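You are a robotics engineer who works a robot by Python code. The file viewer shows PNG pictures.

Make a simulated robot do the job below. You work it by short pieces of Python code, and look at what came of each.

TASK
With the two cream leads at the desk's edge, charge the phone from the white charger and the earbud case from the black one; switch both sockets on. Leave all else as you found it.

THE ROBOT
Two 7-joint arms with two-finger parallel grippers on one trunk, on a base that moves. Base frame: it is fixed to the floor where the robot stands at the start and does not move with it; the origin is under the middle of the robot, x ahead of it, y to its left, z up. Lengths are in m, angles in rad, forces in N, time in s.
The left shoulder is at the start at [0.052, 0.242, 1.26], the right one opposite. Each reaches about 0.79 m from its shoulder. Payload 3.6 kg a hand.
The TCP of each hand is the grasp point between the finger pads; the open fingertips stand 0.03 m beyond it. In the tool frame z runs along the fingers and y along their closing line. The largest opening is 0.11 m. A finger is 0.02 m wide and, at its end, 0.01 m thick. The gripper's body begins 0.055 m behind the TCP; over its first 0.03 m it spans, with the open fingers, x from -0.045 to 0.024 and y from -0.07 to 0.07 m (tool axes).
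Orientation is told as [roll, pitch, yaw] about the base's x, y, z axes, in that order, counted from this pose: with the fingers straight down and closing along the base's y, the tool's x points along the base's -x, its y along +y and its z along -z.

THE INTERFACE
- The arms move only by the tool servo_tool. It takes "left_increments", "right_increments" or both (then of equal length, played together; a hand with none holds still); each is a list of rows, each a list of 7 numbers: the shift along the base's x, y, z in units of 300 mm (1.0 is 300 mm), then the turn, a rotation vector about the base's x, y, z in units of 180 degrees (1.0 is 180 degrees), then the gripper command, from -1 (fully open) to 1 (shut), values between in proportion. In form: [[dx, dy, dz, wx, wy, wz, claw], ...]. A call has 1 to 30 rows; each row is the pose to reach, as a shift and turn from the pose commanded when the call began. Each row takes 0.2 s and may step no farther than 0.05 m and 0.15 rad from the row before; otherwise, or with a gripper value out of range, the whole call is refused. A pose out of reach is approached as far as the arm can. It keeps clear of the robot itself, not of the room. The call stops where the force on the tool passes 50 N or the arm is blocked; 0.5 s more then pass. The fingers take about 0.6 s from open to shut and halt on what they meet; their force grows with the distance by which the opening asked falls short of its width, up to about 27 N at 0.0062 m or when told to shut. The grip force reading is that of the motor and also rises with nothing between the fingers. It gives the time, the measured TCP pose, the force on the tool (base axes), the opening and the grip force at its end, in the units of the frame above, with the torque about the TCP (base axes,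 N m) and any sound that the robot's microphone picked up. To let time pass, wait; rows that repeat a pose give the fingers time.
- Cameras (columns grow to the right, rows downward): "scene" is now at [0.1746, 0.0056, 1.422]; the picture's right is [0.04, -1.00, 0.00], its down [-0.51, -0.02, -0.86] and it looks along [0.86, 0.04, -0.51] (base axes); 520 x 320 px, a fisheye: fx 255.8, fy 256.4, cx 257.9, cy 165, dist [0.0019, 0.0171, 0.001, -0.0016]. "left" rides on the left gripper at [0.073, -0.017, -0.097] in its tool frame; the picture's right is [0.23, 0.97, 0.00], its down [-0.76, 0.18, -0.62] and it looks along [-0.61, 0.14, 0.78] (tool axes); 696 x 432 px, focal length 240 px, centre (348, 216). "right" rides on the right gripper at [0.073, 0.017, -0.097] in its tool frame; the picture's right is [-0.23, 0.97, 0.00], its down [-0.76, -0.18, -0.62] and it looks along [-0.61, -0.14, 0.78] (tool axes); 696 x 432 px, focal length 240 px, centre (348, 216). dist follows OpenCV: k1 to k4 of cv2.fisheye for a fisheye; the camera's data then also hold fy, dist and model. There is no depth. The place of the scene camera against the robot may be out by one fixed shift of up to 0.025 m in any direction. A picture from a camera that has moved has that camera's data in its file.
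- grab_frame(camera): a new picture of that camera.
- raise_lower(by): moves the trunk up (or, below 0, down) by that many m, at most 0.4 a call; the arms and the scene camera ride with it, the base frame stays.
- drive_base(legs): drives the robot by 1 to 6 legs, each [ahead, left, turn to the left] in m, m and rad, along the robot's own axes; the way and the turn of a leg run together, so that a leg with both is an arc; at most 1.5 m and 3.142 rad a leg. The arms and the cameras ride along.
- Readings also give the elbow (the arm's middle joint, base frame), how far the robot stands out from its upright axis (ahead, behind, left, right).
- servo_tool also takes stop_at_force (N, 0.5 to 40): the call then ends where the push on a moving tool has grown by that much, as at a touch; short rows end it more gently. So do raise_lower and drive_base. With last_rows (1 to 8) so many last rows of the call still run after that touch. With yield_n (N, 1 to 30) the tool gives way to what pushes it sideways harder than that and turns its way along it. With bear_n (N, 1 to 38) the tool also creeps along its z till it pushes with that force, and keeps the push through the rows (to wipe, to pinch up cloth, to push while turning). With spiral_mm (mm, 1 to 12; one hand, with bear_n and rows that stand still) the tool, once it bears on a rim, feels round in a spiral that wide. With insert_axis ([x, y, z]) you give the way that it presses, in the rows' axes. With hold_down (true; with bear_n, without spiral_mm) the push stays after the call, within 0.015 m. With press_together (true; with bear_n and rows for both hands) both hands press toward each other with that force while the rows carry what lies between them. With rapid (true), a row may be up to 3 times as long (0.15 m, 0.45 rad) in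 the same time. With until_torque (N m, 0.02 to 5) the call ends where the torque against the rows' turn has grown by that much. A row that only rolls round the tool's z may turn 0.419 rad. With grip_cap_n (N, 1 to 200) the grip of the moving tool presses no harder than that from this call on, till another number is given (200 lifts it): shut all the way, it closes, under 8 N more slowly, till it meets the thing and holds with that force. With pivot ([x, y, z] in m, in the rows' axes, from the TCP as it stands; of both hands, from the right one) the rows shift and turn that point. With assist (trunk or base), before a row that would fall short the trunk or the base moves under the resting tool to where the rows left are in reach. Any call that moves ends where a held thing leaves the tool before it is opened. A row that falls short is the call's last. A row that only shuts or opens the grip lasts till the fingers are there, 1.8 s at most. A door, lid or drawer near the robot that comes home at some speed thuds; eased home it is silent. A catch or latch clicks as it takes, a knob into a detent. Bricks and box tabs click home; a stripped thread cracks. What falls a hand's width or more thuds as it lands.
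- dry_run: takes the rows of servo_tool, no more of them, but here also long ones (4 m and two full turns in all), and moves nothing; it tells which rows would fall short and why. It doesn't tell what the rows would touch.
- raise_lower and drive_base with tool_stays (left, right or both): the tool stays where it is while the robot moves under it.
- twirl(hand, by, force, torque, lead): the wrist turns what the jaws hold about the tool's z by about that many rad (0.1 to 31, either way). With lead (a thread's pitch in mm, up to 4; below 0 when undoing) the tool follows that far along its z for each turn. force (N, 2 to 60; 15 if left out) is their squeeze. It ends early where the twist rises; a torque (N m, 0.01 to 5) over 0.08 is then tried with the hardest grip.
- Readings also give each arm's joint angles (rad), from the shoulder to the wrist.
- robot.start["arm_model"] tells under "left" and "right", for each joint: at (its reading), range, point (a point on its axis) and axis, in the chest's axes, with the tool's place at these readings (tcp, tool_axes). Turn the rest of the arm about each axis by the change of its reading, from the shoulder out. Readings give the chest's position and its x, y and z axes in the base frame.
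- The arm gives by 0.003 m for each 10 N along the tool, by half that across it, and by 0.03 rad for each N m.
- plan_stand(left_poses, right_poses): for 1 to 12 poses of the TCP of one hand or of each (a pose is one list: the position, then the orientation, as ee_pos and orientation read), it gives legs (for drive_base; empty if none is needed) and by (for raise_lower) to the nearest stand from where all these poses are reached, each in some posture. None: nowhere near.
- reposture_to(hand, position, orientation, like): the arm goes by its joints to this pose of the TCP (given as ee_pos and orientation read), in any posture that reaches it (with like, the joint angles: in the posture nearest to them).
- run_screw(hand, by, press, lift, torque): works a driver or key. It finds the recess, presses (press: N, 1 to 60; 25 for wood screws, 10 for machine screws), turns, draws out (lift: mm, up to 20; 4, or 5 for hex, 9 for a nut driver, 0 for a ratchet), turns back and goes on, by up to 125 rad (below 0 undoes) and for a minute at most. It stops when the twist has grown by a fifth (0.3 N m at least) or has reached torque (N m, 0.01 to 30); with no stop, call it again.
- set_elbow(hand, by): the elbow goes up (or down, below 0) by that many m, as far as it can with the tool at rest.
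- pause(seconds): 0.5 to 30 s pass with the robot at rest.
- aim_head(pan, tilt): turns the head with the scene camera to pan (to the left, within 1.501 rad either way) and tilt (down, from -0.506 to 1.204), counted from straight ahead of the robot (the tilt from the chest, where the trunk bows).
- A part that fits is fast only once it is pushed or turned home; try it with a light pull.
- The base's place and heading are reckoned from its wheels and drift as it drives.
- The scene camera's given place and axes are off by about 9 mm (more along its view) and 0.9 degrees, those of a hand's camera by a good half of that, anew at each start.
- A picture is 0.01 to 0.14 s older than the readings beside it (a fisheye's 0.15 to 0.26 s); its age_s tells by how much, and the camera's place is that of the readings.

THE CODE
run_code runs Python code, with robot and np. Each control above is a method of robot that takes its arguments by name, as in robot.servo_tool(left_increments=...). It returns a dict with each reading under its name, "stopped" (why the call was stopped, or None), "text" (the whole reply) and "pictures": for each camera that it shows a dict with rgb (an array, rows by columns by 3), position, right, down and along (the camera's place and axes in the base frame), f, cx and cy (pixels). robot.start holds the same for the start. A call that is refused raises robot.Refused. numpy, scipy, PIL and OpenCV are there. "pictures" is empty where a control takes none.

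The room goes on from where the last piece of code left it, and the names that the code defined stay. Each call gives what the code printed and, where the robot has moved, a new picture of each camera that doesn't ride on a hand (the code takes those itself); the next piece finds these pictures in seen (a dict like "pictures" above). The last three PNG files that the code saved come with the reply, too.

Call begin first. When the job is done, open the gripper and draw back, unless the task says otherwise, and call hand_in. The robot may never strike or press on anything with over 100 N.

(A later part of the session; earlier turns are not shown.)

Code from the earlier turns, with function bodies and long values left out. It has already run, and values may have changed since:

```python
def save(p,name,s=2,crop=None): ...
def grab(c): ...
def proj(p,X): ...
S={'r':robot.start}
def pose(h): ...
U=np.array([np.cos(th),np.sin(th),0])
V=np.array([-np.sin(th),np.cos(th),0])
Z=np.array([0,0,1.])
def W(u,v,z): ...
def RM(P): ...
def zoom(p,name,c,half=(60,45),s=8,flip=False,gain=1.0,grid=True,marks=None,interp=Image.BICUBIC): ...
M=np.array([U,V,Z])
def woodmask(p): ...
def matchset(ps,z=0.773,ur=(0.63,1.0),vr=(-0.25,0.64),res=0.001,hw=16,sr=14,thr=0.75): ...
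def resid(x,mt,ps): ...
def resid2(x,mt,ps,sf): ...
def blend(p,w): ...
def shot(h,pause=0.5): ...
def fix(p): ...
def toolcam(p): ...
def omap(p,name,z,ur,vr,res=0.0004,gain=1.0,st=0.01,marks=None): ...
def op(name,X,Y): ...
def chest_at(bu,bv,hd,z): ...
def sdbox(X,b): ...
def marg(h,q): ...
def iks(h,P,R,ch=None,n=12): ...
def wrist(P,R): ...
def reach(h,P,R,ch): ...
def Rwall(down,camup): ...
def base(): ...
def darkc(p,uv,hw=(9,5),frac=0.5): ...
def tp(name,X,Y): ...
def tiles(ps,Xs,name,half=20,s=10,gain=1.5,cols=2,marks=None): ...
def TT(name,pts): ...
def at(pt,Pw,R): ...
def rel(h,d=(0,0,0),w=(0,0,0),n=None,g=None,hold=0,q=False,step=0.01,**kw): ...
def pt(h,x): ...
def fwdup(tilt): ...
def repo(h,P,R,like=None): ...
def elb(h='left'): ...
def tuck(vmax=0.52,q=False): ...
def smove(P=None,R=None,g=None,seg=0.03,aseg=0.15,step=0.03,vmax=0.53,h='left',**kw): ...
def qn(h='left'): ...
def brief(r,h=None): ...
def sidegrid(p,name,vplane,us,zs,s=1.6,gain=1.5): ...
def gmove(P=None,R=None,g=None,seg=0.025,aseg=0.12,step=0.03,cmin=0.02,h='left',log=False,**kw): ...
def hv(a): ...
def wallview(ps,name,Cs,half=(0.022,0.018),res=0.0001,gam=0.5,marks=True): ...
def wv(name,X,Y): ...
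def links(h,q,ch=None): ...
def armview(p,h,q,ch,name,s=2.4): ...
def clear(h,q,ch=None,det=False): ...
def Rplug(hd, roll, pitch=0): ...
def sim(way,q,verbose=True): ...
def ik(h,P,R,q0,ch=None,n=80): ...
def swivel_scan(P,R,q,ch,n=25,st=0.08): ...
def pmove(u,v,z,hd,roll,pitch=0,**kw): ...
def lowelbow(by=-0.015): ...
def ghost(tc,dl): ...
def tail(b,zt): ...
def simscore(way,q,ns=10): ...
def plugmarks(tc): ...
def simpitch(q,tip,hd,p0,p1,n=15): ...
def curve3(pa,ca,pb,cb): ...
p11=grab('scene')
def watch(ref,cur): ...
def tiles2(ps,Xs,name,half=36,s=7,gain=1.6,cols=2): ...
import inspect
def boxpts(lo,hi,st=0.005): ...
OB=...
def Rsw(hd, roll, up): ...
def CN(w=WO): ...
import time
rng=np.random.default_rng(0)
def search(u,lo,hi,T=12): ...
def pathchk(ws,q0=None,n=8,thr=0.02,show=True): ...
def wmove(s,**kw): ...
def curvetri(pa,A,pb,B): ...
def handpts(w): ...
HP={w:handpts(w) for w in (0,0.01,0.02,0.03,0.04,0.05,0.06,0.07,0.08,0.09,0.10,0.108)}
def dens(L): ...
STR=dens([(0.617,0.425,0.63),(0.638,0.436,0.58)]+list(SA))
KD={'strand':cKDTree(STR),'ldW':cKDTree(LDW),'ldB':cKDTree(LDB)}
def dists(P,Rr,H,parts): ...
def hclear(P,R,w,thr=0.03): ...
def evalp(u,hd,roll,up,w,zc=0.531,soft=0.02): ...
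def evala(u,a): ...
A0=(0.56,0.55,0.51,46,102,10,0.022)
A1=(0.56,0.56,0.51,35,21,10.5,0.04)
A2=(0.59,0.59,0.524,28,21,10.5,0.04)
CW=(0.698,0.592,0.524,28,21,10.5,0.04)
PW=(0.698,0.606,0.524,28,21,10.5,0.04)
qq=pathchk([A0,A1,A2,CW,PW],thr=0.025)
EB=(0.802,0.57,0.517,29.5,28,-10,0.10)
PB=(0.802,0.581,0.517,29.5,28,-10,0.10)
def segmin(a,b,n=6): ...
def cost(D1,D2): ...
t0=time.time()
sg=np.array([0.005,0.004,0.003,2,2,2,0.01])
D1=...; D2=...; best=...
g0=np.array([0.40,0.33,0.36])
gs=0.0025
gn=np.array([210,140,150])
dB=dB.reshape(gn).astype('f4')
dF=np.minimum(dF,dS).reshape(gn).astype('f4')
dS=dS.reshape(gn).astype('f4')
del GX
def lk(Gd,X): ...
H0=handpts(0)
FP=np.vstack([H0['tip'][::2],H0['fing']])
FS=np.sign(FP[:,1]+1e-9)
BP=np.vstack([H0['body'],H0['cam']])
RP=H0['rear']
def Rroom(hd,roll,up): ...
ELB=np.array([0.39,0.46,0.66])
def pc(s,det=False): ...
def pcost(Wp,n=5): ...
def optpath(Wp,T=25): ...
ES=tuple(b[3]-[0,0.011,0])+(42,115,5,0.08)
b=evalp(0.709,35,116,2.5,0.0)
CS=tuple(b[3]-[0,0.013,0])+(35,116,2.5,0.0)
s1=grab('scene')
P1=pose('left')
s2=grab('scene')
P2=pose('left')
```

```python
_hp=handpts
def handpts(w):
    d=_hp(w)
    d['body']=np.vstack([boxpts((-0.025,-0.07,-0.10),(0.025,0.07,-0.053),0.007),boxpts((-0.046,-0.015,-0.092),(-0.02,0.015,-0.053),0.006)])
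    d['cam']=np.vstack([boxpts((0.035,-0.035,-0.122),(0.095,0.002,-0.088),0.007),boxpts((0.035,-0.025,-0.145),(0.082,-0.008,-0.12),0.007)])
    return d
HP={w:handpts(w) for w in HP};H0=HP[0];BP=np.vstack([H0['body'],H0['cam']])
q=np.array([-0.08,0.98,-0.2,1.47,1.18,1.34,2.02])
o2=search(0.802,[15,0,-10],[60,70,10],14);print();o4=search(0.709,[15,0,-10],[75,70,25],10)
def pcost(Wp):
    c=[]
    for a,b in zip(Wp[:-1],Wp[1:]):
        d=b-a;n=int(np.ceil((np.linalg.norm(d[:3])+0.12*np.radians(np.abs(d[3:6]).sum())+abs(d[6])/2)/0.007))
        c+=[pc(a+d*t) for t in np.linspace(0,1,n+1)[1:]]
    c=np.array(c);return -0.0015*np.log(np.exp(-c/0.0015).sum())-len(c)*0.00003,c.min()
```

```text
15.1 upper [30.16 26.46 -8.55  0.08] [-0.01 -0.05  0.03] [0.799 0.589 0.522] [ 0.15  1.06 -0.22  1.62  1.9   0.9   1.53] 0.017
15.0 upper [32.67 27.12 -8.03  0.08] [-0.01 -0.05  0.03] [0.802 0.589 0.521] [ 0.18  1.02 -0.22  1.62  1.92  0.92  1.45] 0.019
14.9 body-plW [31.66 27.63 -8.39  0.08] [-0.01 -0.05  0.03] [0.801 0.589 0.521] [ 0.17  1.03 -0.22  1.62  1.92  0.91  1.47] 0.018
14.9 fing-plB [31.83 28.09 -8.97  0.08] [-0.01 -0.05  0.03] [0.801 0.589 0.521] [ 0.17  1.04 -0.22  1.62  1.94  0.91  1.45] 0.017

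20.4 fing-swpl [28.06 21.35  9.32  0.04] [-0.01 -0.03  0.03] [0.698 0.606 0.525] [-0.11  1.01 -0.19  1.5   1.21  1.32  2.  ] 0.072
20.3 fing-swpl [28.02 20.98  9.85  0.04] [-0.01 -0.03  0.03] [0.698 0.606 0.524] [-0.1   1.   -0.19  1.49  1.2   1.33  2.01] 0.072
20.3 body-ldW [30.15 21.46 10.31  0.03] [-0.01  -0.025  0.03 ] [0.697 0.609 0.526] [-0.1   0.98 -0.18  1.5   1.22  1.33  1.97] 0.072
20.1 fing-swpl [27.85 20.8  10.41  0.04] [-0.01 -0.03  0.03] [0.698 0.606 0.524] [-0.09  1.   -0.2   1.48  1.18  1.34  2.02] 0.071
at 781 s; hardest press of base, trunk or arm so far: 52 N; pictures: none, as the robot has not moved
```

```python
r=wmove((0.55,0.55,0.52,42,90,10,0.022),aseg=0.2)
if r: r=wmove(A1,aseg=0.2)
if r: r=wmove(A2)
if r: r=wmove((0.65,0.59,0.524,28,21,10.5,0.04),stop_at_force=6)
h5=shot('left');save(h5,'a.png',1.5)
if r: r=wmove(CW,stop_at_force=6)
h6=shot('left');save(h6,'b.png',1.5)
p,Rc=pose('left');cn=p+Rc@CN(0.04);print('corner',np.round(RM(cn),4))
zoom(h6,'c.png',proj(h6,cn),(50,50),9,False,1.5,marks=[proj(h6,cn),proj(h6,W(0.708,0.644,0.531)),proj(h6,W(0.7068,0.6471,0.555))])
```

```text
left uvz [0.5501 0.5499 0.5197] ori [-1.751, 0.001, 1.929] F(uvz) [ 0.2 -0.2 -0.2] T [0.01 0.02 0.04] w 0.0221 ff 0.1 elb [0.23 0.42 0.71]
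  t 787.4 stopped None []
  clear(wall,desk,shelf) [0.15  0.156 0.169] [-0.456  0.586  0.077  1.745  0.972  1.44   0.614]
left uvz [0.5593 0.5623 0.5113] ori [-2.05, 1.162, 1.36] F(uvz) [-0.5  0.4  0.1] T [-0.02  0.02 -0.01] w 0.04 ff 0.1 elb [0.28 0.48 0.73]
  t 793.2 stopped None []
  clear(wall,desk,shelf) [0.118 0.164 0.216] [-0.435  0.855 -0.15   1.642  0.981  1.695  1.834]
left uvz [0.5895 0.5895 0.5237] ori [-2.051, 1.162, 1.242] F(uvz) [-0.5 -0.7  0.7] T [-0.01  0.01 -0.01] w 0.04 ff 0.1 elb [0.31 0.5  0.75]
  t 794.4 stopped None []
  clear(wall,desk,shelf) [0.084 0.139 0.247] [-0.431  0.993 -0.152  1.581  1.011  1.653  1.974]
left uvz [0.6513 0.5899 0.5218] ori [-2.047, 1.162, 1.238] F(uvz) [-0.6  0.6  0.4] T [ 0.01 -0.03  0.  ] w 0.04 ff 0.0 elb [0.34 0.5  0.73]
  t 798.4 stopped None []
  clear(wall,desk,shelf) [0.081 0.098 0.271] [-0.237  1.011 -0.202  1.552  1.117  1.503  1.97 ]
left uvz [0.6995 0.5925 0.5236] ori [-2.04, 1.16, 1.252] F(uvz) [-0.4 -0.1  0.6] T [ 0.   -0.01 -0.04] w 0.04 ff 0.1 elb [0.36 0.5  0.72]
  t 801.9 stopped None []
  clear(wall,desk,shelf) [0.079 0.076 0.29 ] [-0.08   1.004 -0.237  1.517  1.196  1.377  1.958]
corner [0.7104 0.6342 0.5305]
at 802 s; hardest press of base, trunk or arm so far: 52 N; pictures: scene, a.png, b.png, c.png
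```

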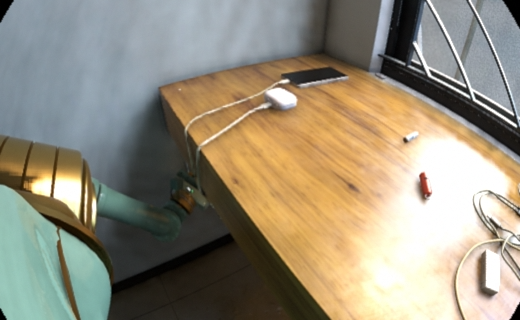

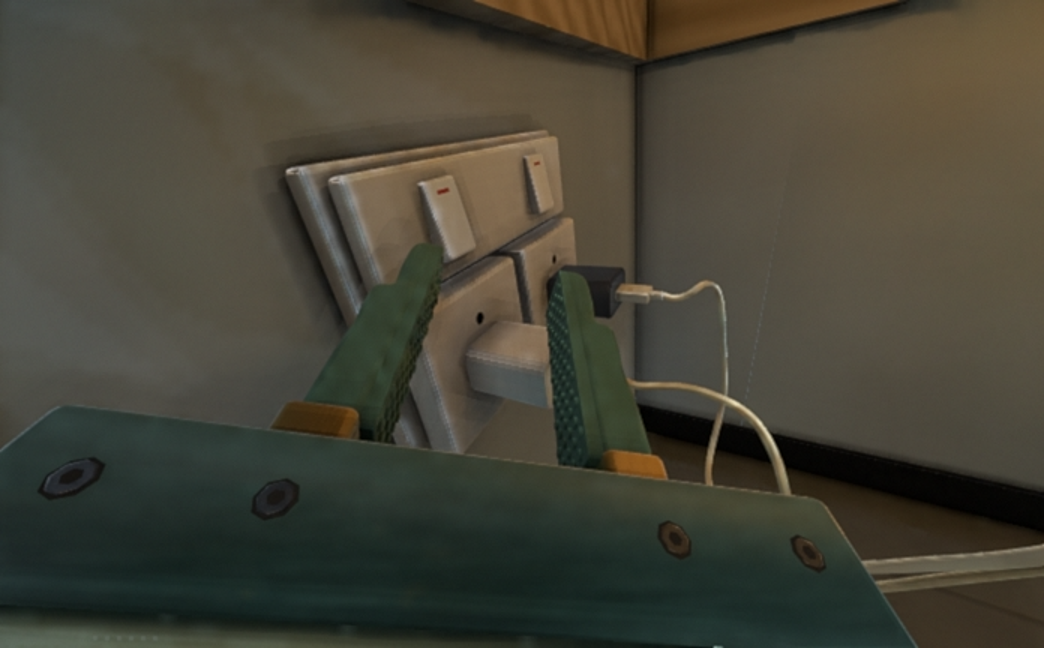

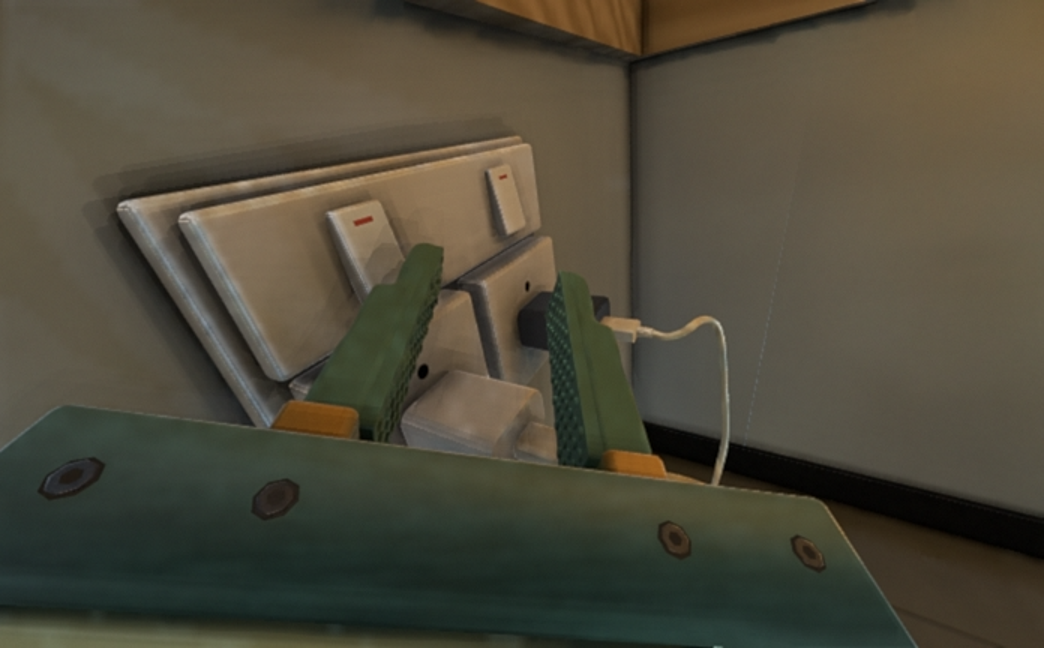

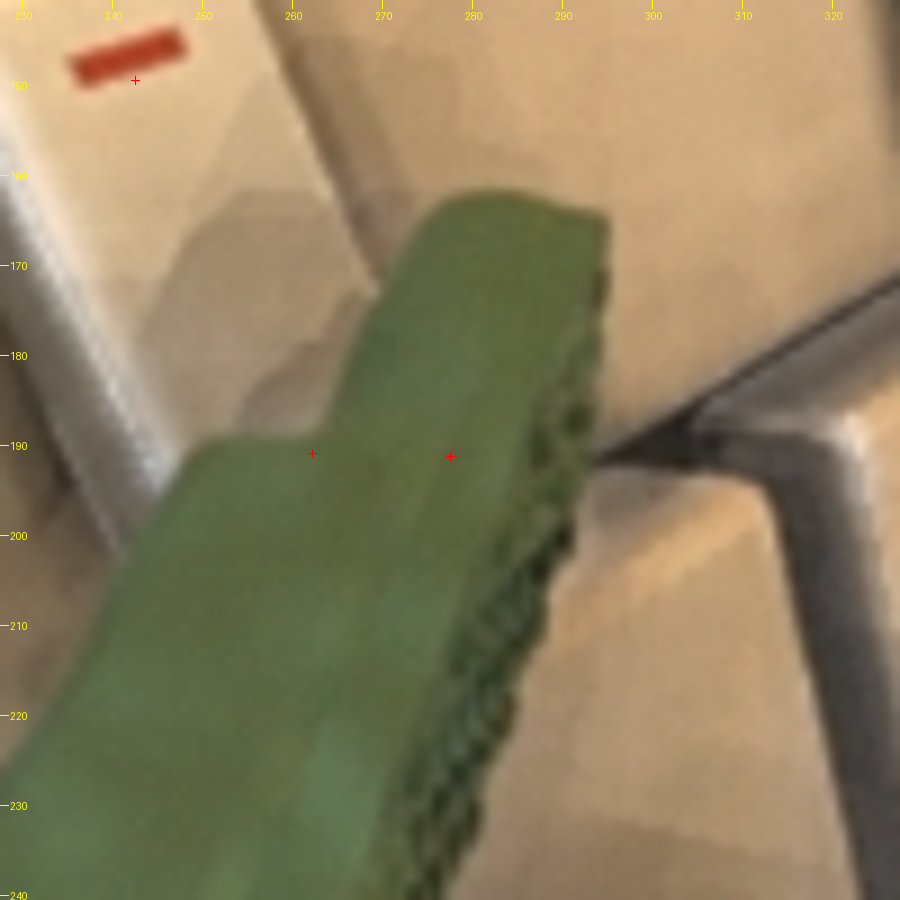

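```python
def press(w,vmax=0.653,fmax=10,d=0.001,zc=None):
    p,Rc=pose('left');c=RM(p+Rc@CN(w))
    r=rel('left',V*(0.6405-c[1])+Z*(0 if zc is None else zc-c[2]),step=0.003,stop_at_force=3,hold=0,q=True)
    for i in range(25):
        p,Rc=pose('left');c=RM(p+Rc@CN(w));F=RM(np.array(r['left_force'])) if 'left_force' in r else None
        snd=[l for l in r['text'].split('\n') if 'click' in l or 'sound' in l or 'heard' in l or 'microphone' in l]
        print(np.round(c,4),None if F is None else np.round(F,1),r['stopped'],snd)
        if snd or c[1]>vmax or (F is not None and -F[1]>fmax): break
        r=rel('left',V*d,n=1,hold=1,q=True)
    return r
print([k for k in S['r'].keys()])
```

```text
['stopped', 'text', 'clock', 'left_ee_pos', 'left_orientation', 'left_wrist_force', 'left_mean force', 'left_wrist_torque', 'left_width', 'left_finger_force', 'left_joint angles', 'left_elbow', 'right_ee_pos', 'right_orientation', 'right_wrist_force', 'right_mean force', 'right_wrist_torque', 'right_width', 'right_finger_force', 'right_joint angles', 'right_elbow', 'trunk travel left (down, up)', 'robot x, y, heading', 'stands out', 'chest position', 'chest axes', 'head pan, tilt', 'hardest press of base, trunk or arm so far', 'stops so far', 'pictures']
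at 802 s; hardest press of base, trunk or arm so far: 52 N; pictures: none, as the robot has not moved
```

```python
def press(w,vmax=0.653,fmax=10,d=0.001,zc=None,v0=0.6405):
    p,Rc=pose('left');c=RM(p+Rc@CN(w))
    r=rel('left',V*(v0-c[1])+Z*(0 if zc is None else zc-c[2]),step=0.003,stop_at_force=3,q=True)
    for i in range(25):
        p,Rc=pose('left');c=RM(p+Rc@CN(w));F=M@np.array(r['left_wrist_force'])
        snd=[l for l in r['text'].split('\n') if any(k in l for k in('click','sound','heard','microphone','snap'))]
        print(np.round(c,4),np.round(F,1),round(r['left_width'],4),r['stopped'],snd)
        if snd or c[1]>vmax or -F[1]>fmax: break
        r=rel('left',V*d,n=1,q=True)
    return r
r=press(0.04,zc=0.5315)
h7=shot('left')
r=rel('left',-V*0.016,step=0.004)
r=rel('left',-U*0.03,step=0.01)
h8=shot('left');save(h7,'a.png',1.5);save(h8,'b.png',1.5)
tiles2([h5,h8],[W(0.708,0.645,0.543)]*2,'c.png',half=48,s=6)
```

```text
[0.7108 0.6397 0.533 ] [ 0.2 -0.2  0.5] 0.04 None []
[0.7108 0.6397 0.5329] [-0.3 -0.1 -0.2] 0.04 None []
[0.71   0.6405 0.5328] [ 0.5  0.4 -0.4] 0.04 None []
[0.7109 0.6426 0.5334] [-0.6 -0.1  0.5] 0.04 None []
[0.7107 0.6425 0.5336] [-0.3 -0.6 -0.1] 0.04 None []
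[0.7113 0.6451 0.5337] [-1.  -0.9  1.1] 0.04 None []
[0.7113 0.6455 0.5334] [-0.2 -1.2  1.3] 0.0403 None []
[0.7117 0.6469 0.5319] [-0.3 -0.6  0. ] 0.0403 None ['heard: click']
left uvz [0.699  0.589  0.5265] ori [-2.036, 1.161, 1.252] F(uvz) [-0.9 -0.6  0.8] T [-0.02  0.01  0.01] w 0.0403 ff 0.0 elb [0.36 0.5  0.72]
  t 809.5 stopped None []
left uvz [0.6699 0.5879 0.527 ] ori [-2.036, 1.161, 1.252] F(uvz) [-0.2 -0.6  0.1] T [0.01 0.   0.03] w 0.0403 ff 0.1 elb [0.34 0.51 0.73]
  t 810.6 stopped None []
at 811 s; hardest press of base, trunk or arm so far: 52 N; pictures: scene, a.png, b.png, c.png
```

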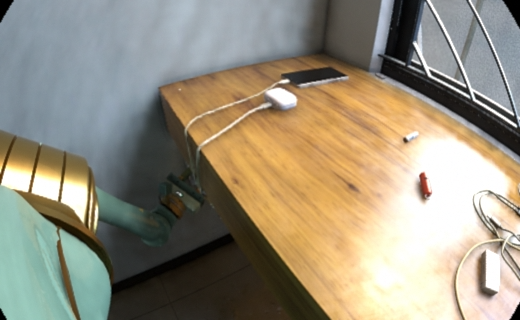

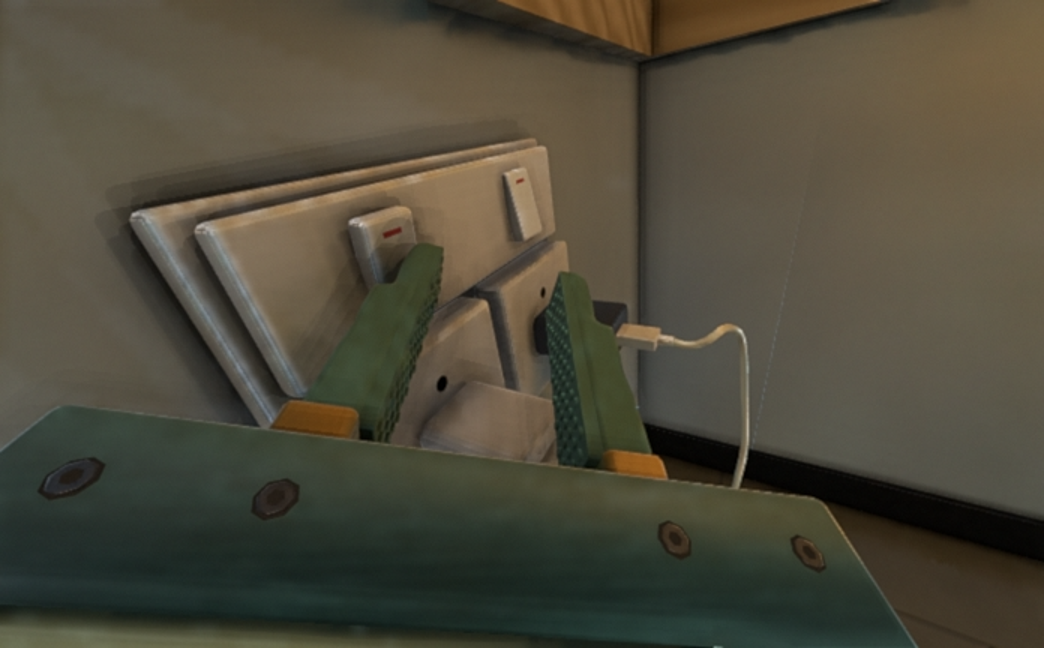

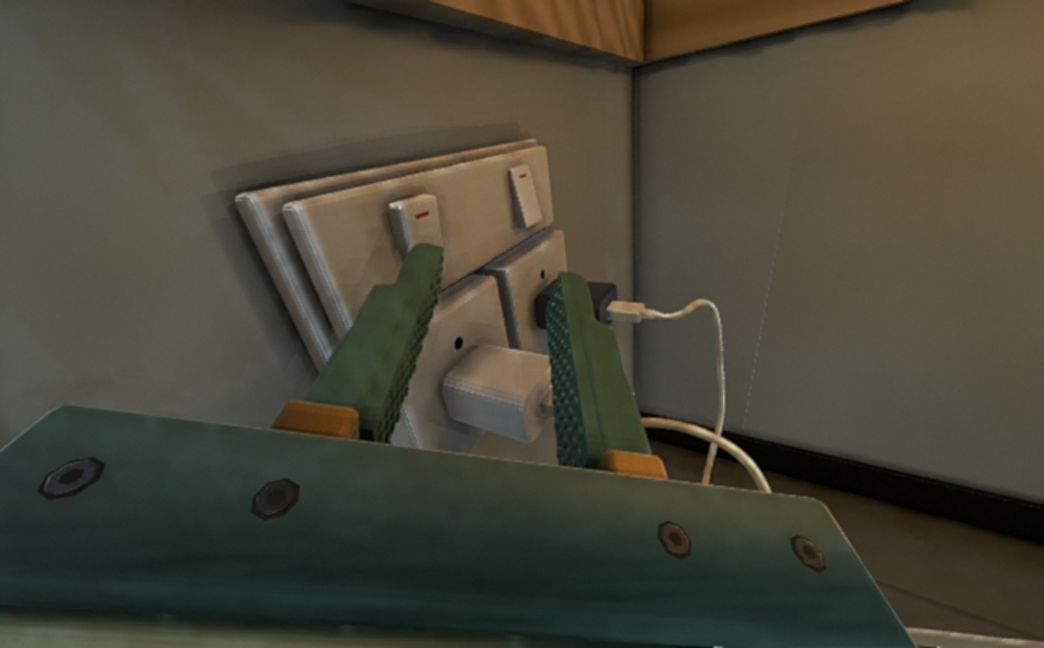

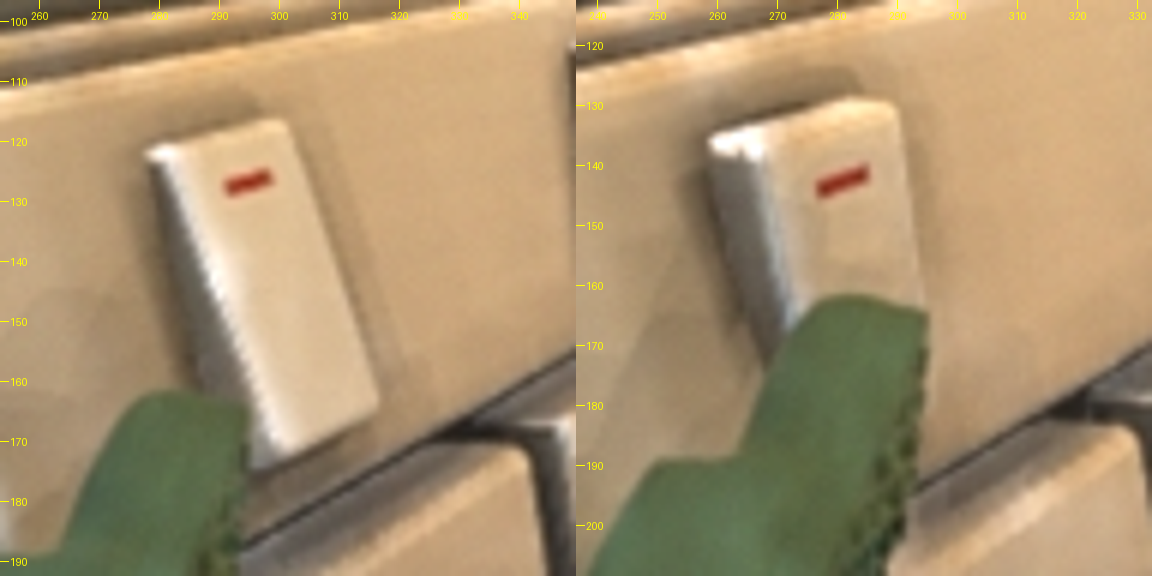

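```python
ps=grab('scene');print(watch(p11,ps))
tiles2([p11,ps],[W(0.9,0.5,0.77)]*2,'a.png',half=48,s=6,gain=1.0)
src=inspect.getsource(evalp).replace("(0.6455+(0.5435-X[on,2])*0.105-X[on,1]).min()*8","(0.6462+(0.5435-X[on,2])*0.06-X[on,1]).min()*12").replace("zc=0.531","zc=0.533").replace("0.6475","0.647")
exec(src)
o2=search(0.802,[15,0,-10],[60,70,10],14)
b,a=o2[0];EB=tuple(b[3]-[0,0.009,0])+tuple(a);print(np.round(EB,3),pc(np.array(EB),True))
S0=(0.67,0.588,0.527,28,21,10.5,0.04)
PT=optpath([S0,(0.70,0.585,0.527,28,15,8,0.03),(0.73,0.585,0.53,28,12,6,0.03),(0.755,0.585,0.535,28,12,2,0.03),(0.78,0.582,0.535,29,18,-3,0.04),EB],40)
for s in PT: print(pc(s,True))
pathchk(list(PT),thr=0.018)
```

```text
[('phone', 0, 0, 0.99), ('case', 0, 0, 0.99)]
21.1 upper [56.99 28.89 -3.29  0.04] [-0.01 -0.03  0.03] [0.812 0.605 0.529] [ 0.43  0.72 -0.15  1.51  1.85  1.26  0.99] 0.023
20.6 body-plB [57.94 29.99 -3.51  0.04] [-0.01 -0.03  0.03] [0.812 0.605 0.529] [ 0.44  0.71 -0.15  1.5   1.85  1.27  0.95] 0.023
20.3 upper [57.1  27.91 -2.95  0.04] [-0.01 -0.03  0.03] [0.812 0.605 0.529] [ 0.43  0.72 -0.15  1.5   1.84  1.26  1.01] 0.024
20.3 body-plB [58.53 28.18 -2.13  0.02] [-0.01 -0.02  0.03] [0.805 0.61  0.533] [ 0.42  0.72 -0.13  1.51  1.82  1.28  1.  ] 0.023
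[ 0.812  0.596  0.529 56.986 28.89  -3.29   0.04 ] [0.018 0.022 0.111 0.051 0.007 0.048]
(np.float64(0.00513184616195269), np.float64(0.006754803309600536))
[[ 0.67   0.588  0.527 28.    21.    10.5    0.04 ]
 [ 0.701  0.572  0.52  32.905 21.557  7.719  0.035]
 [ 0.74   0.555  0.53  33.315 28.822  6.889  0.034]
 [ 0.771  0.557  0.537 32.865 29.381  5.098  0.043]
 [ 0.806  0.592  0.535 34.858 28.201  2.605  0.04 ]
 [ 0.812  0.596  0.529 56.986 28.89  -3.29   0.04 ]]
[0.029 0.038 0.056 0.09  0.124 0.108]
[0.024 0.02  0.019 0.071 0.1   0.07 ]
[0.039 0.015 0.024 0.045 0.072 0.033]
[0.04  0.019 0.042 0.032 0.05  0.02 ]
[0.02  0.016 0.088 0.024 0.031 0.027]
[0.018 0.022 0.111 0.051 0.007 0.048]
[ 0.701  0.572  0.52  32.905 21.557  7.719  0.035] arm [0.088 0.074] elb [0.35 0.49 0.71] mg 0.89 [(4, 'body', 'strand'), (15, 'body', 'ldW')]
[ 0.74   0.555  0.53  33.315 28.822  6.889  0.034] arm [0.101 0.058] elb [0.36 0.49 0.69] mg 0.85 [(-2, 'rear', 'strand'), (3, 'body', 'strand'), (8, 'body', 'ldW'), (9, 'cam', 'strand'), (15, 'cam', 'apron')]
[ 0.771  0.557  0.537 32.865 29.381  5.098  0.043] arm [0.104 0.047] elb [0.38 0.49 0.69] mg 0.86 [(-15, 'rear', 'strand'), (7, 'body', 'ldW'), (8, 'cam', 'strand'), (13, 'cam', 'apron'), (16, 'body', 'plW')]
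[ 0.806  0.592  0.535 34.858 28.201  2.605  0.04 ] arm [0.096 0.028] elb [0.41 0.49 0.69] mg 0.99 [(-15, 'rear', 'strand'), (9, 'tip', 'rkB'), (13, 'body', 'ldB'), (13, 'body', 'ldW'), (16, 'body', 'plW'), (16, 'fing', 'rkB'), (17, 'tip', 'swpl')]
[ 0.812  0.596  0.529 56.986 28.89  -3.29   0.04 ] arm [0.1   0.017] elb [0.44 0.45 0.64] mg 0.98 [(-44, 'rear', 'strand'), (5, 'tip', 'rkB'), (12, 'body', 'ldB'), (13, 'tip', 'swpl'), (14, 'tip', 'sock'), (17, 'fing', 'rkB')]
at 811 s; hardest press of base, trunk or arm so far: 52 N; pictures: a.png
```

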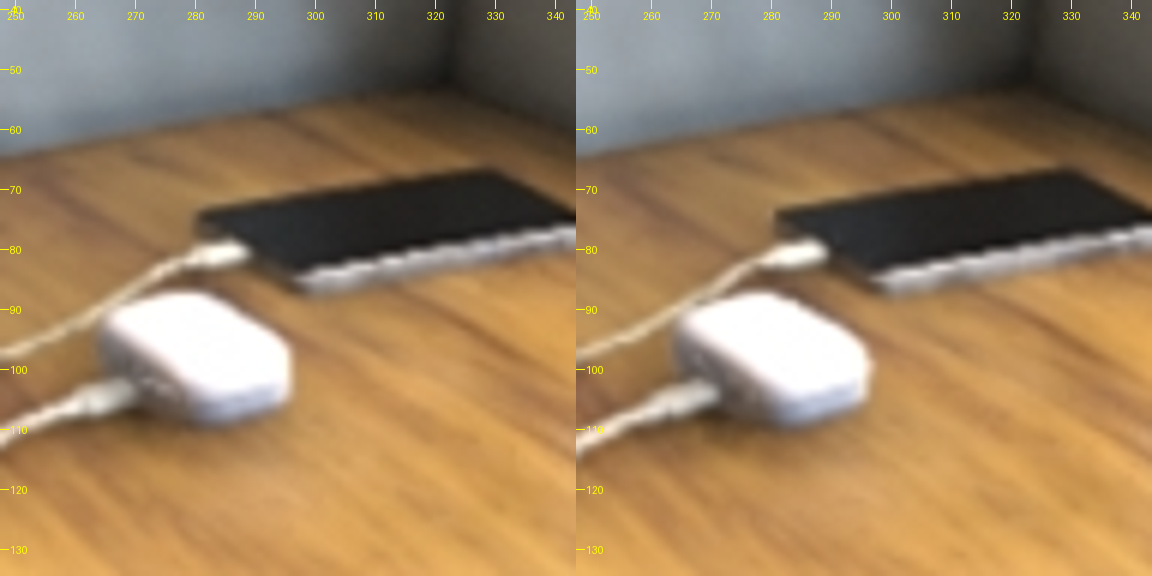

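```python
o2=search(0.801,[15,0,-8],[33,70,10],14)
b,a=o2[0];EB=tuple(b[3]-[0,0.009,0])+tuple(a);print(np.round(EB,3),pc(np.array(EB),True))
def pc(s,det=False):
    Rr=Rroom(*s[3:6]);P=s[:3];F=FP.copy();F[:,1]+=FS*s[6]/2;B=P+BP@Rr.T;wr=P-0.19*Rr[:,2]
    fa=wr+np.linspace(0,0.5,8)[:,None]*(ELB-wr)
    Y=(STR-P)@Rr;Y[:,2]-=np.clip(Y[:,2],-0.19,-0.095)
    o=(lk(dF,P+F@Rr.T),lk(dB,B),lk(dS,B)-0.008,lk(dB,P+RP@Rr.T),sdbox(fa,OB['apron']).min()-0.04,np.linalg.norm(Y,axis=1).min()-0.045+0.025)
    return np.round(o,3) if det else min(o)
PT=optpath([S0,(0.70,0.58,0.523,28,22,8,0.03),(0.735,0.575,0.53,28,26,6,0.03),(0.765,0.58,0.535,28,26,3,0.03),(0.79,0.585,0.535,29,26,-1,0.04),EB],40)
for s in PT: print(pc(s,True))
pathchk(list(PT),thr=0.018)
```

```text
19.1 body-plW [27.64 20.25 -7.43  0.11] [-0.01  -0.064  0.03 ] [0.803 0.576 0.524] [ 0.16  1.05 -0.24  1.63  1.84  0.89  1.68] 0.019
18.8 body-plW [29.25 21.43 -7.18  0.1 ] [-0.01 -0.06  0.03] [0.803 0.58  0.524] [ 0.17  1.04 -0.24  1.62  1.85  0.9   1.63] 0.02
18.8 arm [28.28 20.35 -7.47  0.11] [-0.01  -0.064  0.03 ] [0.803 0.576 0.524] [ 0.17  1.04 -0.24  1.63  1.85  0.9   1.65] 0.019
18.7 body-plW [28.77 22.2  -7.86  0.11] [-0.01  -0.064  0.03 ] [0.803 0.576 0.522] [ 0.17  1.04 -0.24  1.63  1.87  0.89  1.61] 0.019
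[ 0.803  0.567  0.524 27.642 20.251 -7.427  0.108] [0.018 0.02  0.084 0.036 0.021 0.031]
(np.float64(0.009814100095312197), np.float64(0.014150971546769142))
[[ 0.67   0.588  0.527 28.    21.    10.5    0.04 ]
 [ 0.707  0.575  0.525 26.95  21.768  9.139  0.041]
 [ 0.735  0.562  0.533 36.521 28.883  9.425  0.045]
 [ 0.769  0.561  0.541 31.492 28.774  8.827  0.042]
 [ 0.789  0.562  0.535 25.265 27.825 -3.678  0.058]
 [ 0.803  0.567  0.524 27.642 20.251 -7.427  0.105]]
[0.029 0.038 0.048 0.09  0.13  0.098]
[0.027 0.018 0.022 0.07  0.108 0.069]
[0.037 0.016 0.016 0.043 0.08  0.024]
[0.043 0.017 0.031 0.03  0.063 0.017]
[0.036 0.024 0.06  0.04  0.034 0.029]
[0.018 0.02  0.076 0.036 0.027 0.021]
[ 0.707  0.575  0.525 26.95  21.768  9.139  0.041] arm [0.086 0.072] elb [0.36 0.5  0.72] mg 0.94 [(13, 'body', 'ldW'), (13, 'body', 'strand')]
[ 0.735  0.562  0.533 36.521 28.883  9.425  0.045] arm [0.092 0.061] elb [0.36 0.48 0.68] mg 0.87 [(-1, 'rear', 'strand'), (8, 'body', 'strand'), (8, 'cam', 'strand'), (10, 'body', 'ldW'), (15, 'cam', 'apron'), (16, 'body', 'plW')]
[ 0.769  0.561  0.541 31.492 28.774  8.827  0.042] arm [0.106 0.052] elb [0.38 0.49 0.69] mg 0.91 [(-8, 'rear', 'strand'), (8, 'body', 'ldW'), (8, 'cam', 'strand'), (14, 'body', 'plW'), (15, 'cam', 'apron')]
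[ 0.789  0.562  0.535 25.265 27.825 -3.678  0.058] arm [0.075 0.023] elb [0.39 0.52 0.73] mg 0.83 [(-7, 'rear', 'strand'), (13, 'body', 'ldW')]
[ 0.803  0.567  0.524 27.642 20.251 -7.427  0.105] arm [0.076 0.014] elb [0.4  0.51 0.72] mg 0.86 [(-5, 'rear', 'strand'), (6, 'tip', 'rkB'), (14, 'tip', 'swpl'), (15, 'fing', 'rkB'), (16, 'tip', 'sock')]
at 811 s; hardest press of base, trunk or arm so far: 52 N; pictures: none, as the robot has not moved
```

```python
PT[-1][6]=0.10;PT[-1][:6]=(0.802,0.57,0.524,28.5,21,-7)
print(np.round(RM(W(*PT[-1][:3])+Rsw(*PT[-1][3:6])@CN(0.10)),4),pc(PT[-1],True))
for i,s in enumerate(PT[1:]):
    r=wmove(tuple(s),seg=0.015,aseg=0.07,cmin=0.008,stop_at_force=5)
    if not r: break
    if i==2: h9=shot('left');save(h9,'a.png',1.5)
h10=shot('left');save(h10,'b.png',1.5)
p,Rc=pose('left');w_=S['r']['left_width'];cn=p+Rc@CN(w_);print('corner',np.round(RM(cn),4),w_)
zoom(h10,'c.png',proj(h10,cn),(50,50),9,False,1.5,marks=[proj(h10,cn),proj(h10,W(0.80,0.643,0.532)),proj(h10,W(0.7991,0.6464,0.5552))])
print(watch(p11,grab('scene')))
```

```text
[0.801  0.6373 0.5324] [0.018 0.02  0.075 0.036 0.028 0.02 ]
left uvz [0.7066 0.5741 0.5276] ori [-1.977, 1.162, 1.284] F(uvz) [-0.3 -0.2  0.2] T [-0.01 -0.02  0.02] w 0.0412 ff 0.1 elb [0.36 0.51 0.72]
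  t 814.0 stopped None []
  clear(wall,desk,shelf) [0.088 0.069 0.288] [-0.094  1.007 -0.229  1.59   1.227  1.34   1.901]
left uvz [0.7361 0.5611 0.5342] ori [-1.904, 1.04, 1.544] F(uvz) [-0.2  0.3 -0.3] T [ 0.02 -0.01 -0.02] w 0.0451 ff 0.0 elb [0.36 0.48 0.68]
  t 817.0 stopped None []
  clear(wall,desk,shelf) [0.113 0.06  0.293] [ 0.037  0.88  -0.197  1.651  1.365  1.321  1.494]
left uvz [0.7694 0.5607 0.54  ] ori [-1.87, 1.051, 1.479] F(uvz) [-0.3  0.6  0.8] T [-0.02 -0.01 -0.01] w 0.0421 ff 0.0 elb [0.38 0.49 0.69]
  t 819.7 stopped None []
  clear(wall,desk,shelf) [0.103 0.052 0.311] [ 0.115  0.932 -0.241  1.616  1.405  1.211  1.578]
left uvz [0.7909 0.5612 0.5356] ori [-1.434, 1.083, 1.76] F(uvz) [-0.3  0.1  1. ] T [ 0.01 -0.01  0.02] w 0.0584 ff 0.1 elb [0.4  0.52 0.73]
  t 823.3 stopped None []
  clear(wall,desk,shelf) [0.074 0.022 0.325] [ 0.091  1.091 -0.255  1.689  1.712  0.998  1.602]
left uvz [0.8018 0.5694 0.5224] ori [-1.235, 1.184, 2.01] F(uvz) [ 0.4 -0.2 -0.5] T [ 0.03 -0.01  0.01] w 0.0995 ff 0.1 elb [0.4  0.51 0.71]
  t 825.5 stopped None []
  clear(wall,desk,shelf) [0.08  0.016 0.332] [ 0.173  1.054 -0.269  1.649  1.854  0.946  1.62 ]
corner [0.8004 0.6364 0.531 ] 0.0995
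[('phone', 0, 0, 0.99), ('case', 0, 0, 0.99)]
at 826 s; hardest press of base, trunk or arm so far: 52 N; pictures: scene, a.png, b.png, c.png
```

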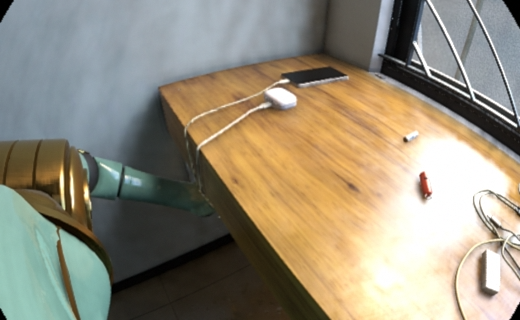

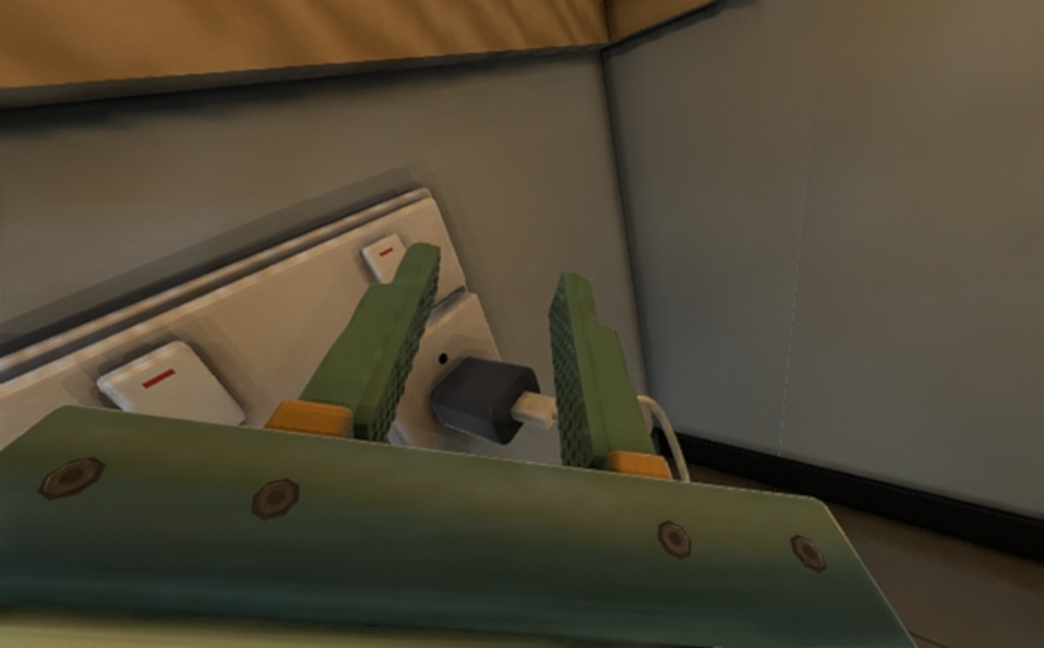

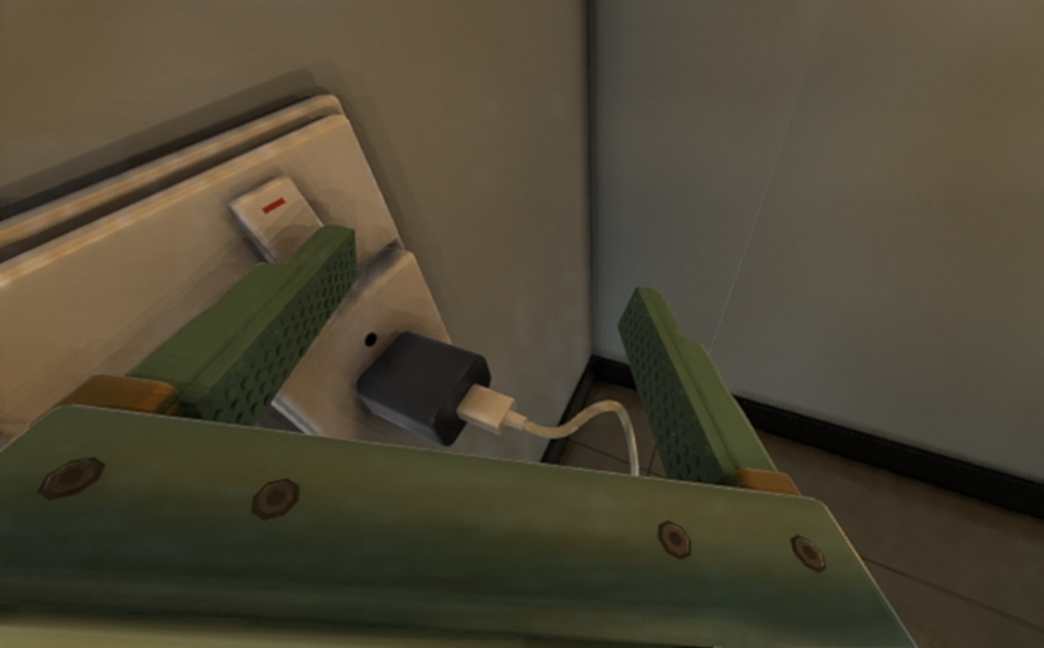

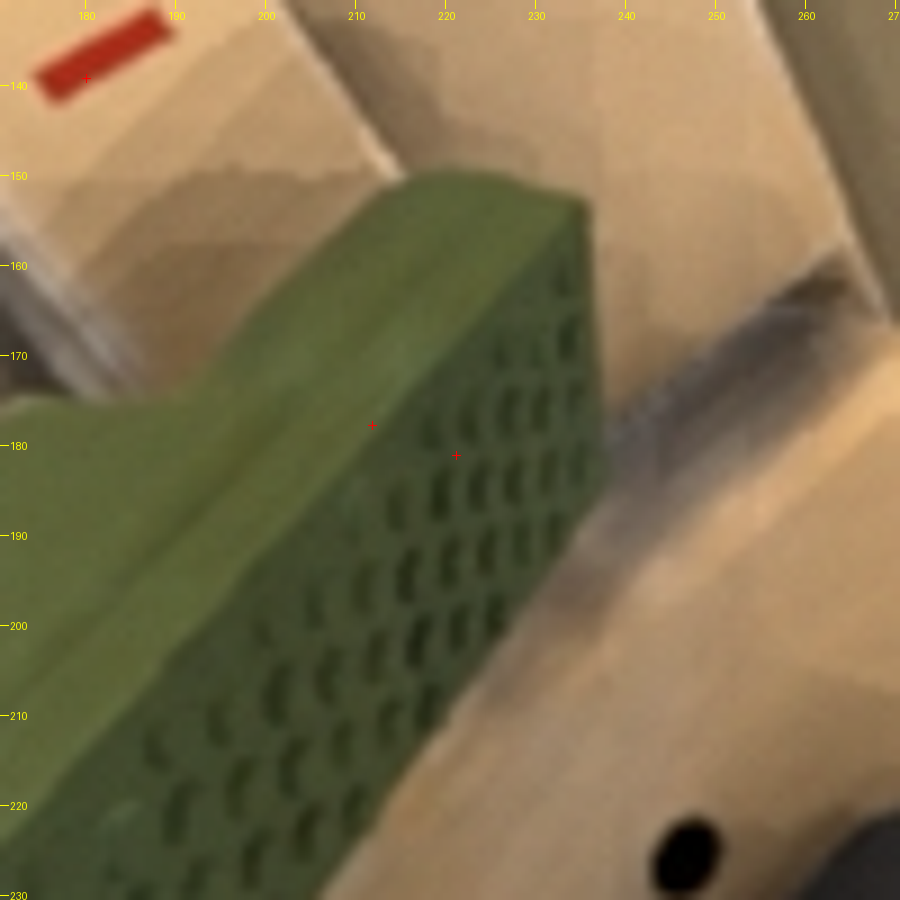

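```python
r=rel('left',U*0.002,n=1,q=True)
r=press(0.0995,zc=0.532,v0=0.6395,vmax=0.651,fmax=6)
h11=shot('left')
r=wmove(tuple(PT[-1][:1])+(0.568,0.525)+tuple(PT[-1][3:]),seg=0.015,cmin=0.008,stop_at_force=5)
h12=shot('left');save(h12,'a.png',1.5)
tiles2([h10,h12],[W(0.80,0.645,0.548)]*2,'c.png',half=48,s=6)
ps=grab('scene');print(watch(p11,ps))
tiles2([p11,ps],[W(0.9,0.5,0.77)]*2,'b.png',half=48,s=6,gain=1.0)
```

```text
[0.8024 0.6389 0.5329] [ 0.1  0.2 -0.4] 0.0995 None []
[0.8021 0.6386 0.5322] [0.6 0.1 0.5] 0.0995 None []
[0.8021 0.6405 0.5337] [0.4 0.6 0.2] 0.0995 None []
[0.8016 0.6412 0.5317] [-0.4 -0.4 -0.2] 0.0995 None []
[0.8017 0.6426 0.5345] [-0.4 -0.6 -0.1] 0.0995 None []
[0.8009 0.6434 0.5333] [-0.6  0.2 -0.4] 0.0995 None []
[0.8014 0.644  0.5328] [ 0.5 -2.7  0.7] 0.0993 None []
[0.8029 0.6469 0.533 ] [0.3 1.5 0. ] 0.0999 None ['heard: click']
left uvz [0.7997 0.5669 0.5265] ori [-1.236, 1.19, 2.009] F(uvz) [-0.6 -0.2 -0.8] T [-0.01  0.01  0.03] w 0.0999 ff 0.1 elb [0.4  0.51 0.72]
  t 832.5 stopped None []
  clear(wall,desk,shelf) [0.079 0.014 0.33 ] [ 0.157  1.058 -0.258  1.67   1.857  0.958  1.611]
[('phone', 0, 0, 0.99), ('case', 0, 0, 0.99)]
at 833 s; hardest press of base, trunk or arm so far: 52 N; pictures: scene, a.png, c.png, b.png
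```

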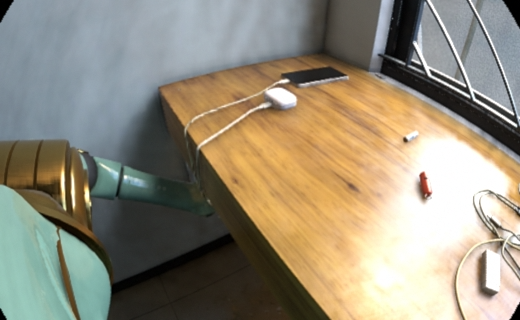

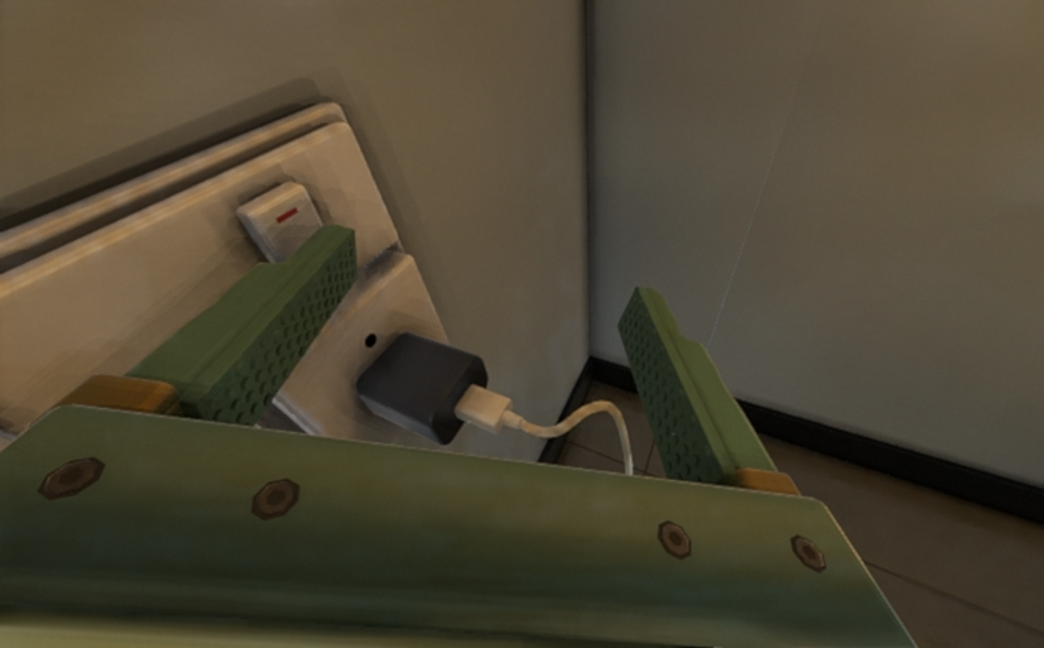

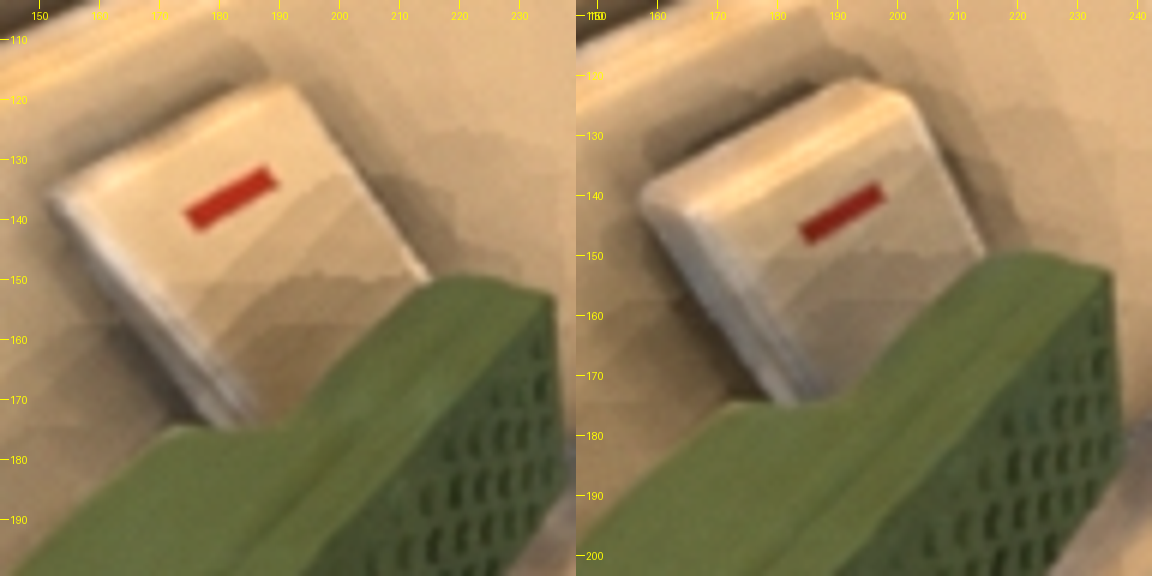

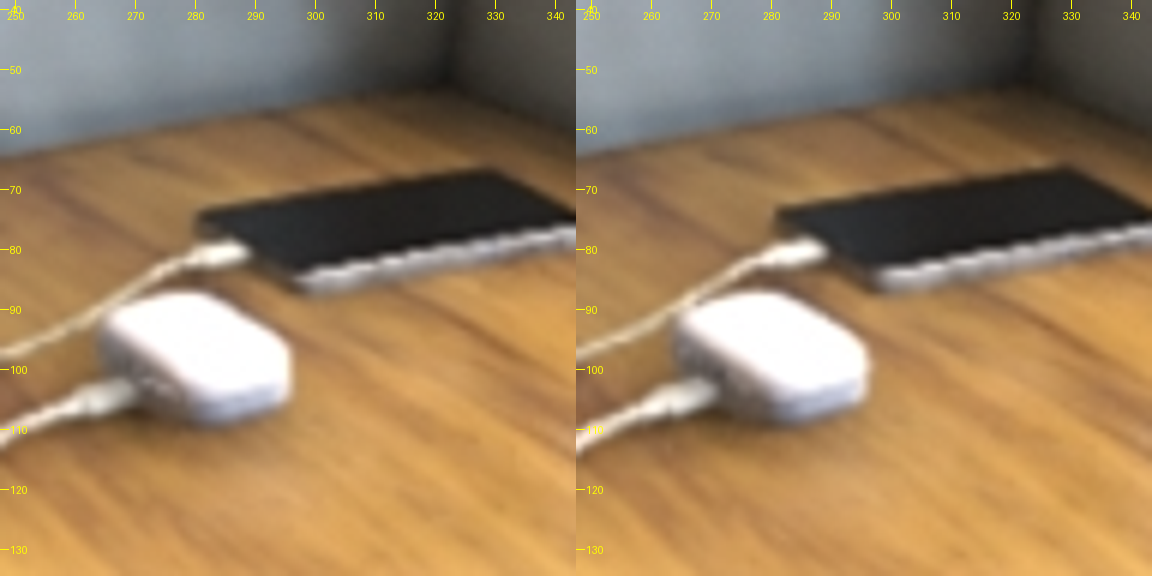

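```python
for i,s in enumerate(list(PT[::-1][1:])+[A2]):
    r=wmove(tuple(s),seg=0.015,aseg=0.07,cmin=0.008,stop_at_force=5)
    if not r: break
    if i==4: h13=shot('left')
h14=shot('left');save(h13,'a.png',1.5);save(h14,'b.png',1.5)
print(watch(p11,grab('scene')))
```

```text
left uvz [0.7895 0.5632 0.5334] ori [-1.441, 1.081, 1.752] F(uvz) [-0.  -0.2 -0.1] T [ 0.01 -0.02 -0.01] w 0.0577 ff 0.1 elb [0.39 0.52 0.73]
  t 835.2 stopped None []
  clear(wall,desk,shelf) [0.075 0.023 0.324] [ 0.093  1.082 -0.246  1.677  1.7    0.986  1.614]
left uvz [0.7697 0.5612 0.5401] ori [-1.891, 1.048, 1.466] F(uvz) [-0.5 -0.2 -0.7] T [0.03 0.01 0.  ] w 0.0426 ff 0.2 elb [0.38 0.49 0.69]
  t 838.3 stopped None []
  clear(wall,desk,shelf) [0.104 0.05  0.312] [ 0.126  0.927 -0.246  1.606  1.396  1.218  1.576]
left uvz [0.7356 0.5614 0.5344] ori [-1.908, 1.042, 1.539] F(uvz) [-1.2  0.5  0.7] T [ 0.03  0.01 -0.02] w 0.0448 ff 0.0 elb [0.36 0.48 0.68]
  t 841.4 stopped None []
  clear(wall,desk,shelf) [0.115 0.06  0.292] [ 0.04   0.873 -0.197  1.642  1.358  1.316  1.504]
left uvz [0.7069 0.5744 0.526 ] ori [-1.969, 1.161, 1.29] F(uvz) [-0.6 -0.3 -0.4] T [-0.02  0.   -0.01] w 0.0408 ff 0.1 elb [0.35 0.5  0.72]
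  t 844.4 stopped None []
  clear(wall,desk,shelf) [0.087 0.07  0.289] [-0.091  1.011 -0.239  1.581  1.225  1.347  1.904]
left uvz [0.6703 0.5881 0.5246] ori [-2.057, 1.169, 1.236] F(uvz) [0.6 0.4 0.2] T [-0.02  0.02  0.02] w 0.0408 ff 0.0 elb [0.34 0.5  0.73]
  t 847.1 stopped None []
  clear(wall,desk,shelf) [0.085 0.086 0.276] [-0.19   1.005 -0.202  1.566  1.157  1.454  1.948]
left uvz [0.5918 0.5909 0.5255] ori [-2.043, 1.164, 1.243] F(uvz) [ 0.7 -0.4  0.4] T [-0.04  0.03 -0.02] w 0.0408 ff 0.0 elb [0.31 0.5  0.76]
  t 853.3 stopped None []
  clear(wall,desk,shelf) [0.081 0.136 0.246] [-0.436  0.995 -0.136  1.581  1.019  1.632  1.99 ]
[('phone', 1, 0, 0.99), ('case', 0, 0, 0.97)]
at 854 s; hardest press of base, trunk or arm so far: 52 N; pictures: scene, a.png, b.png
```

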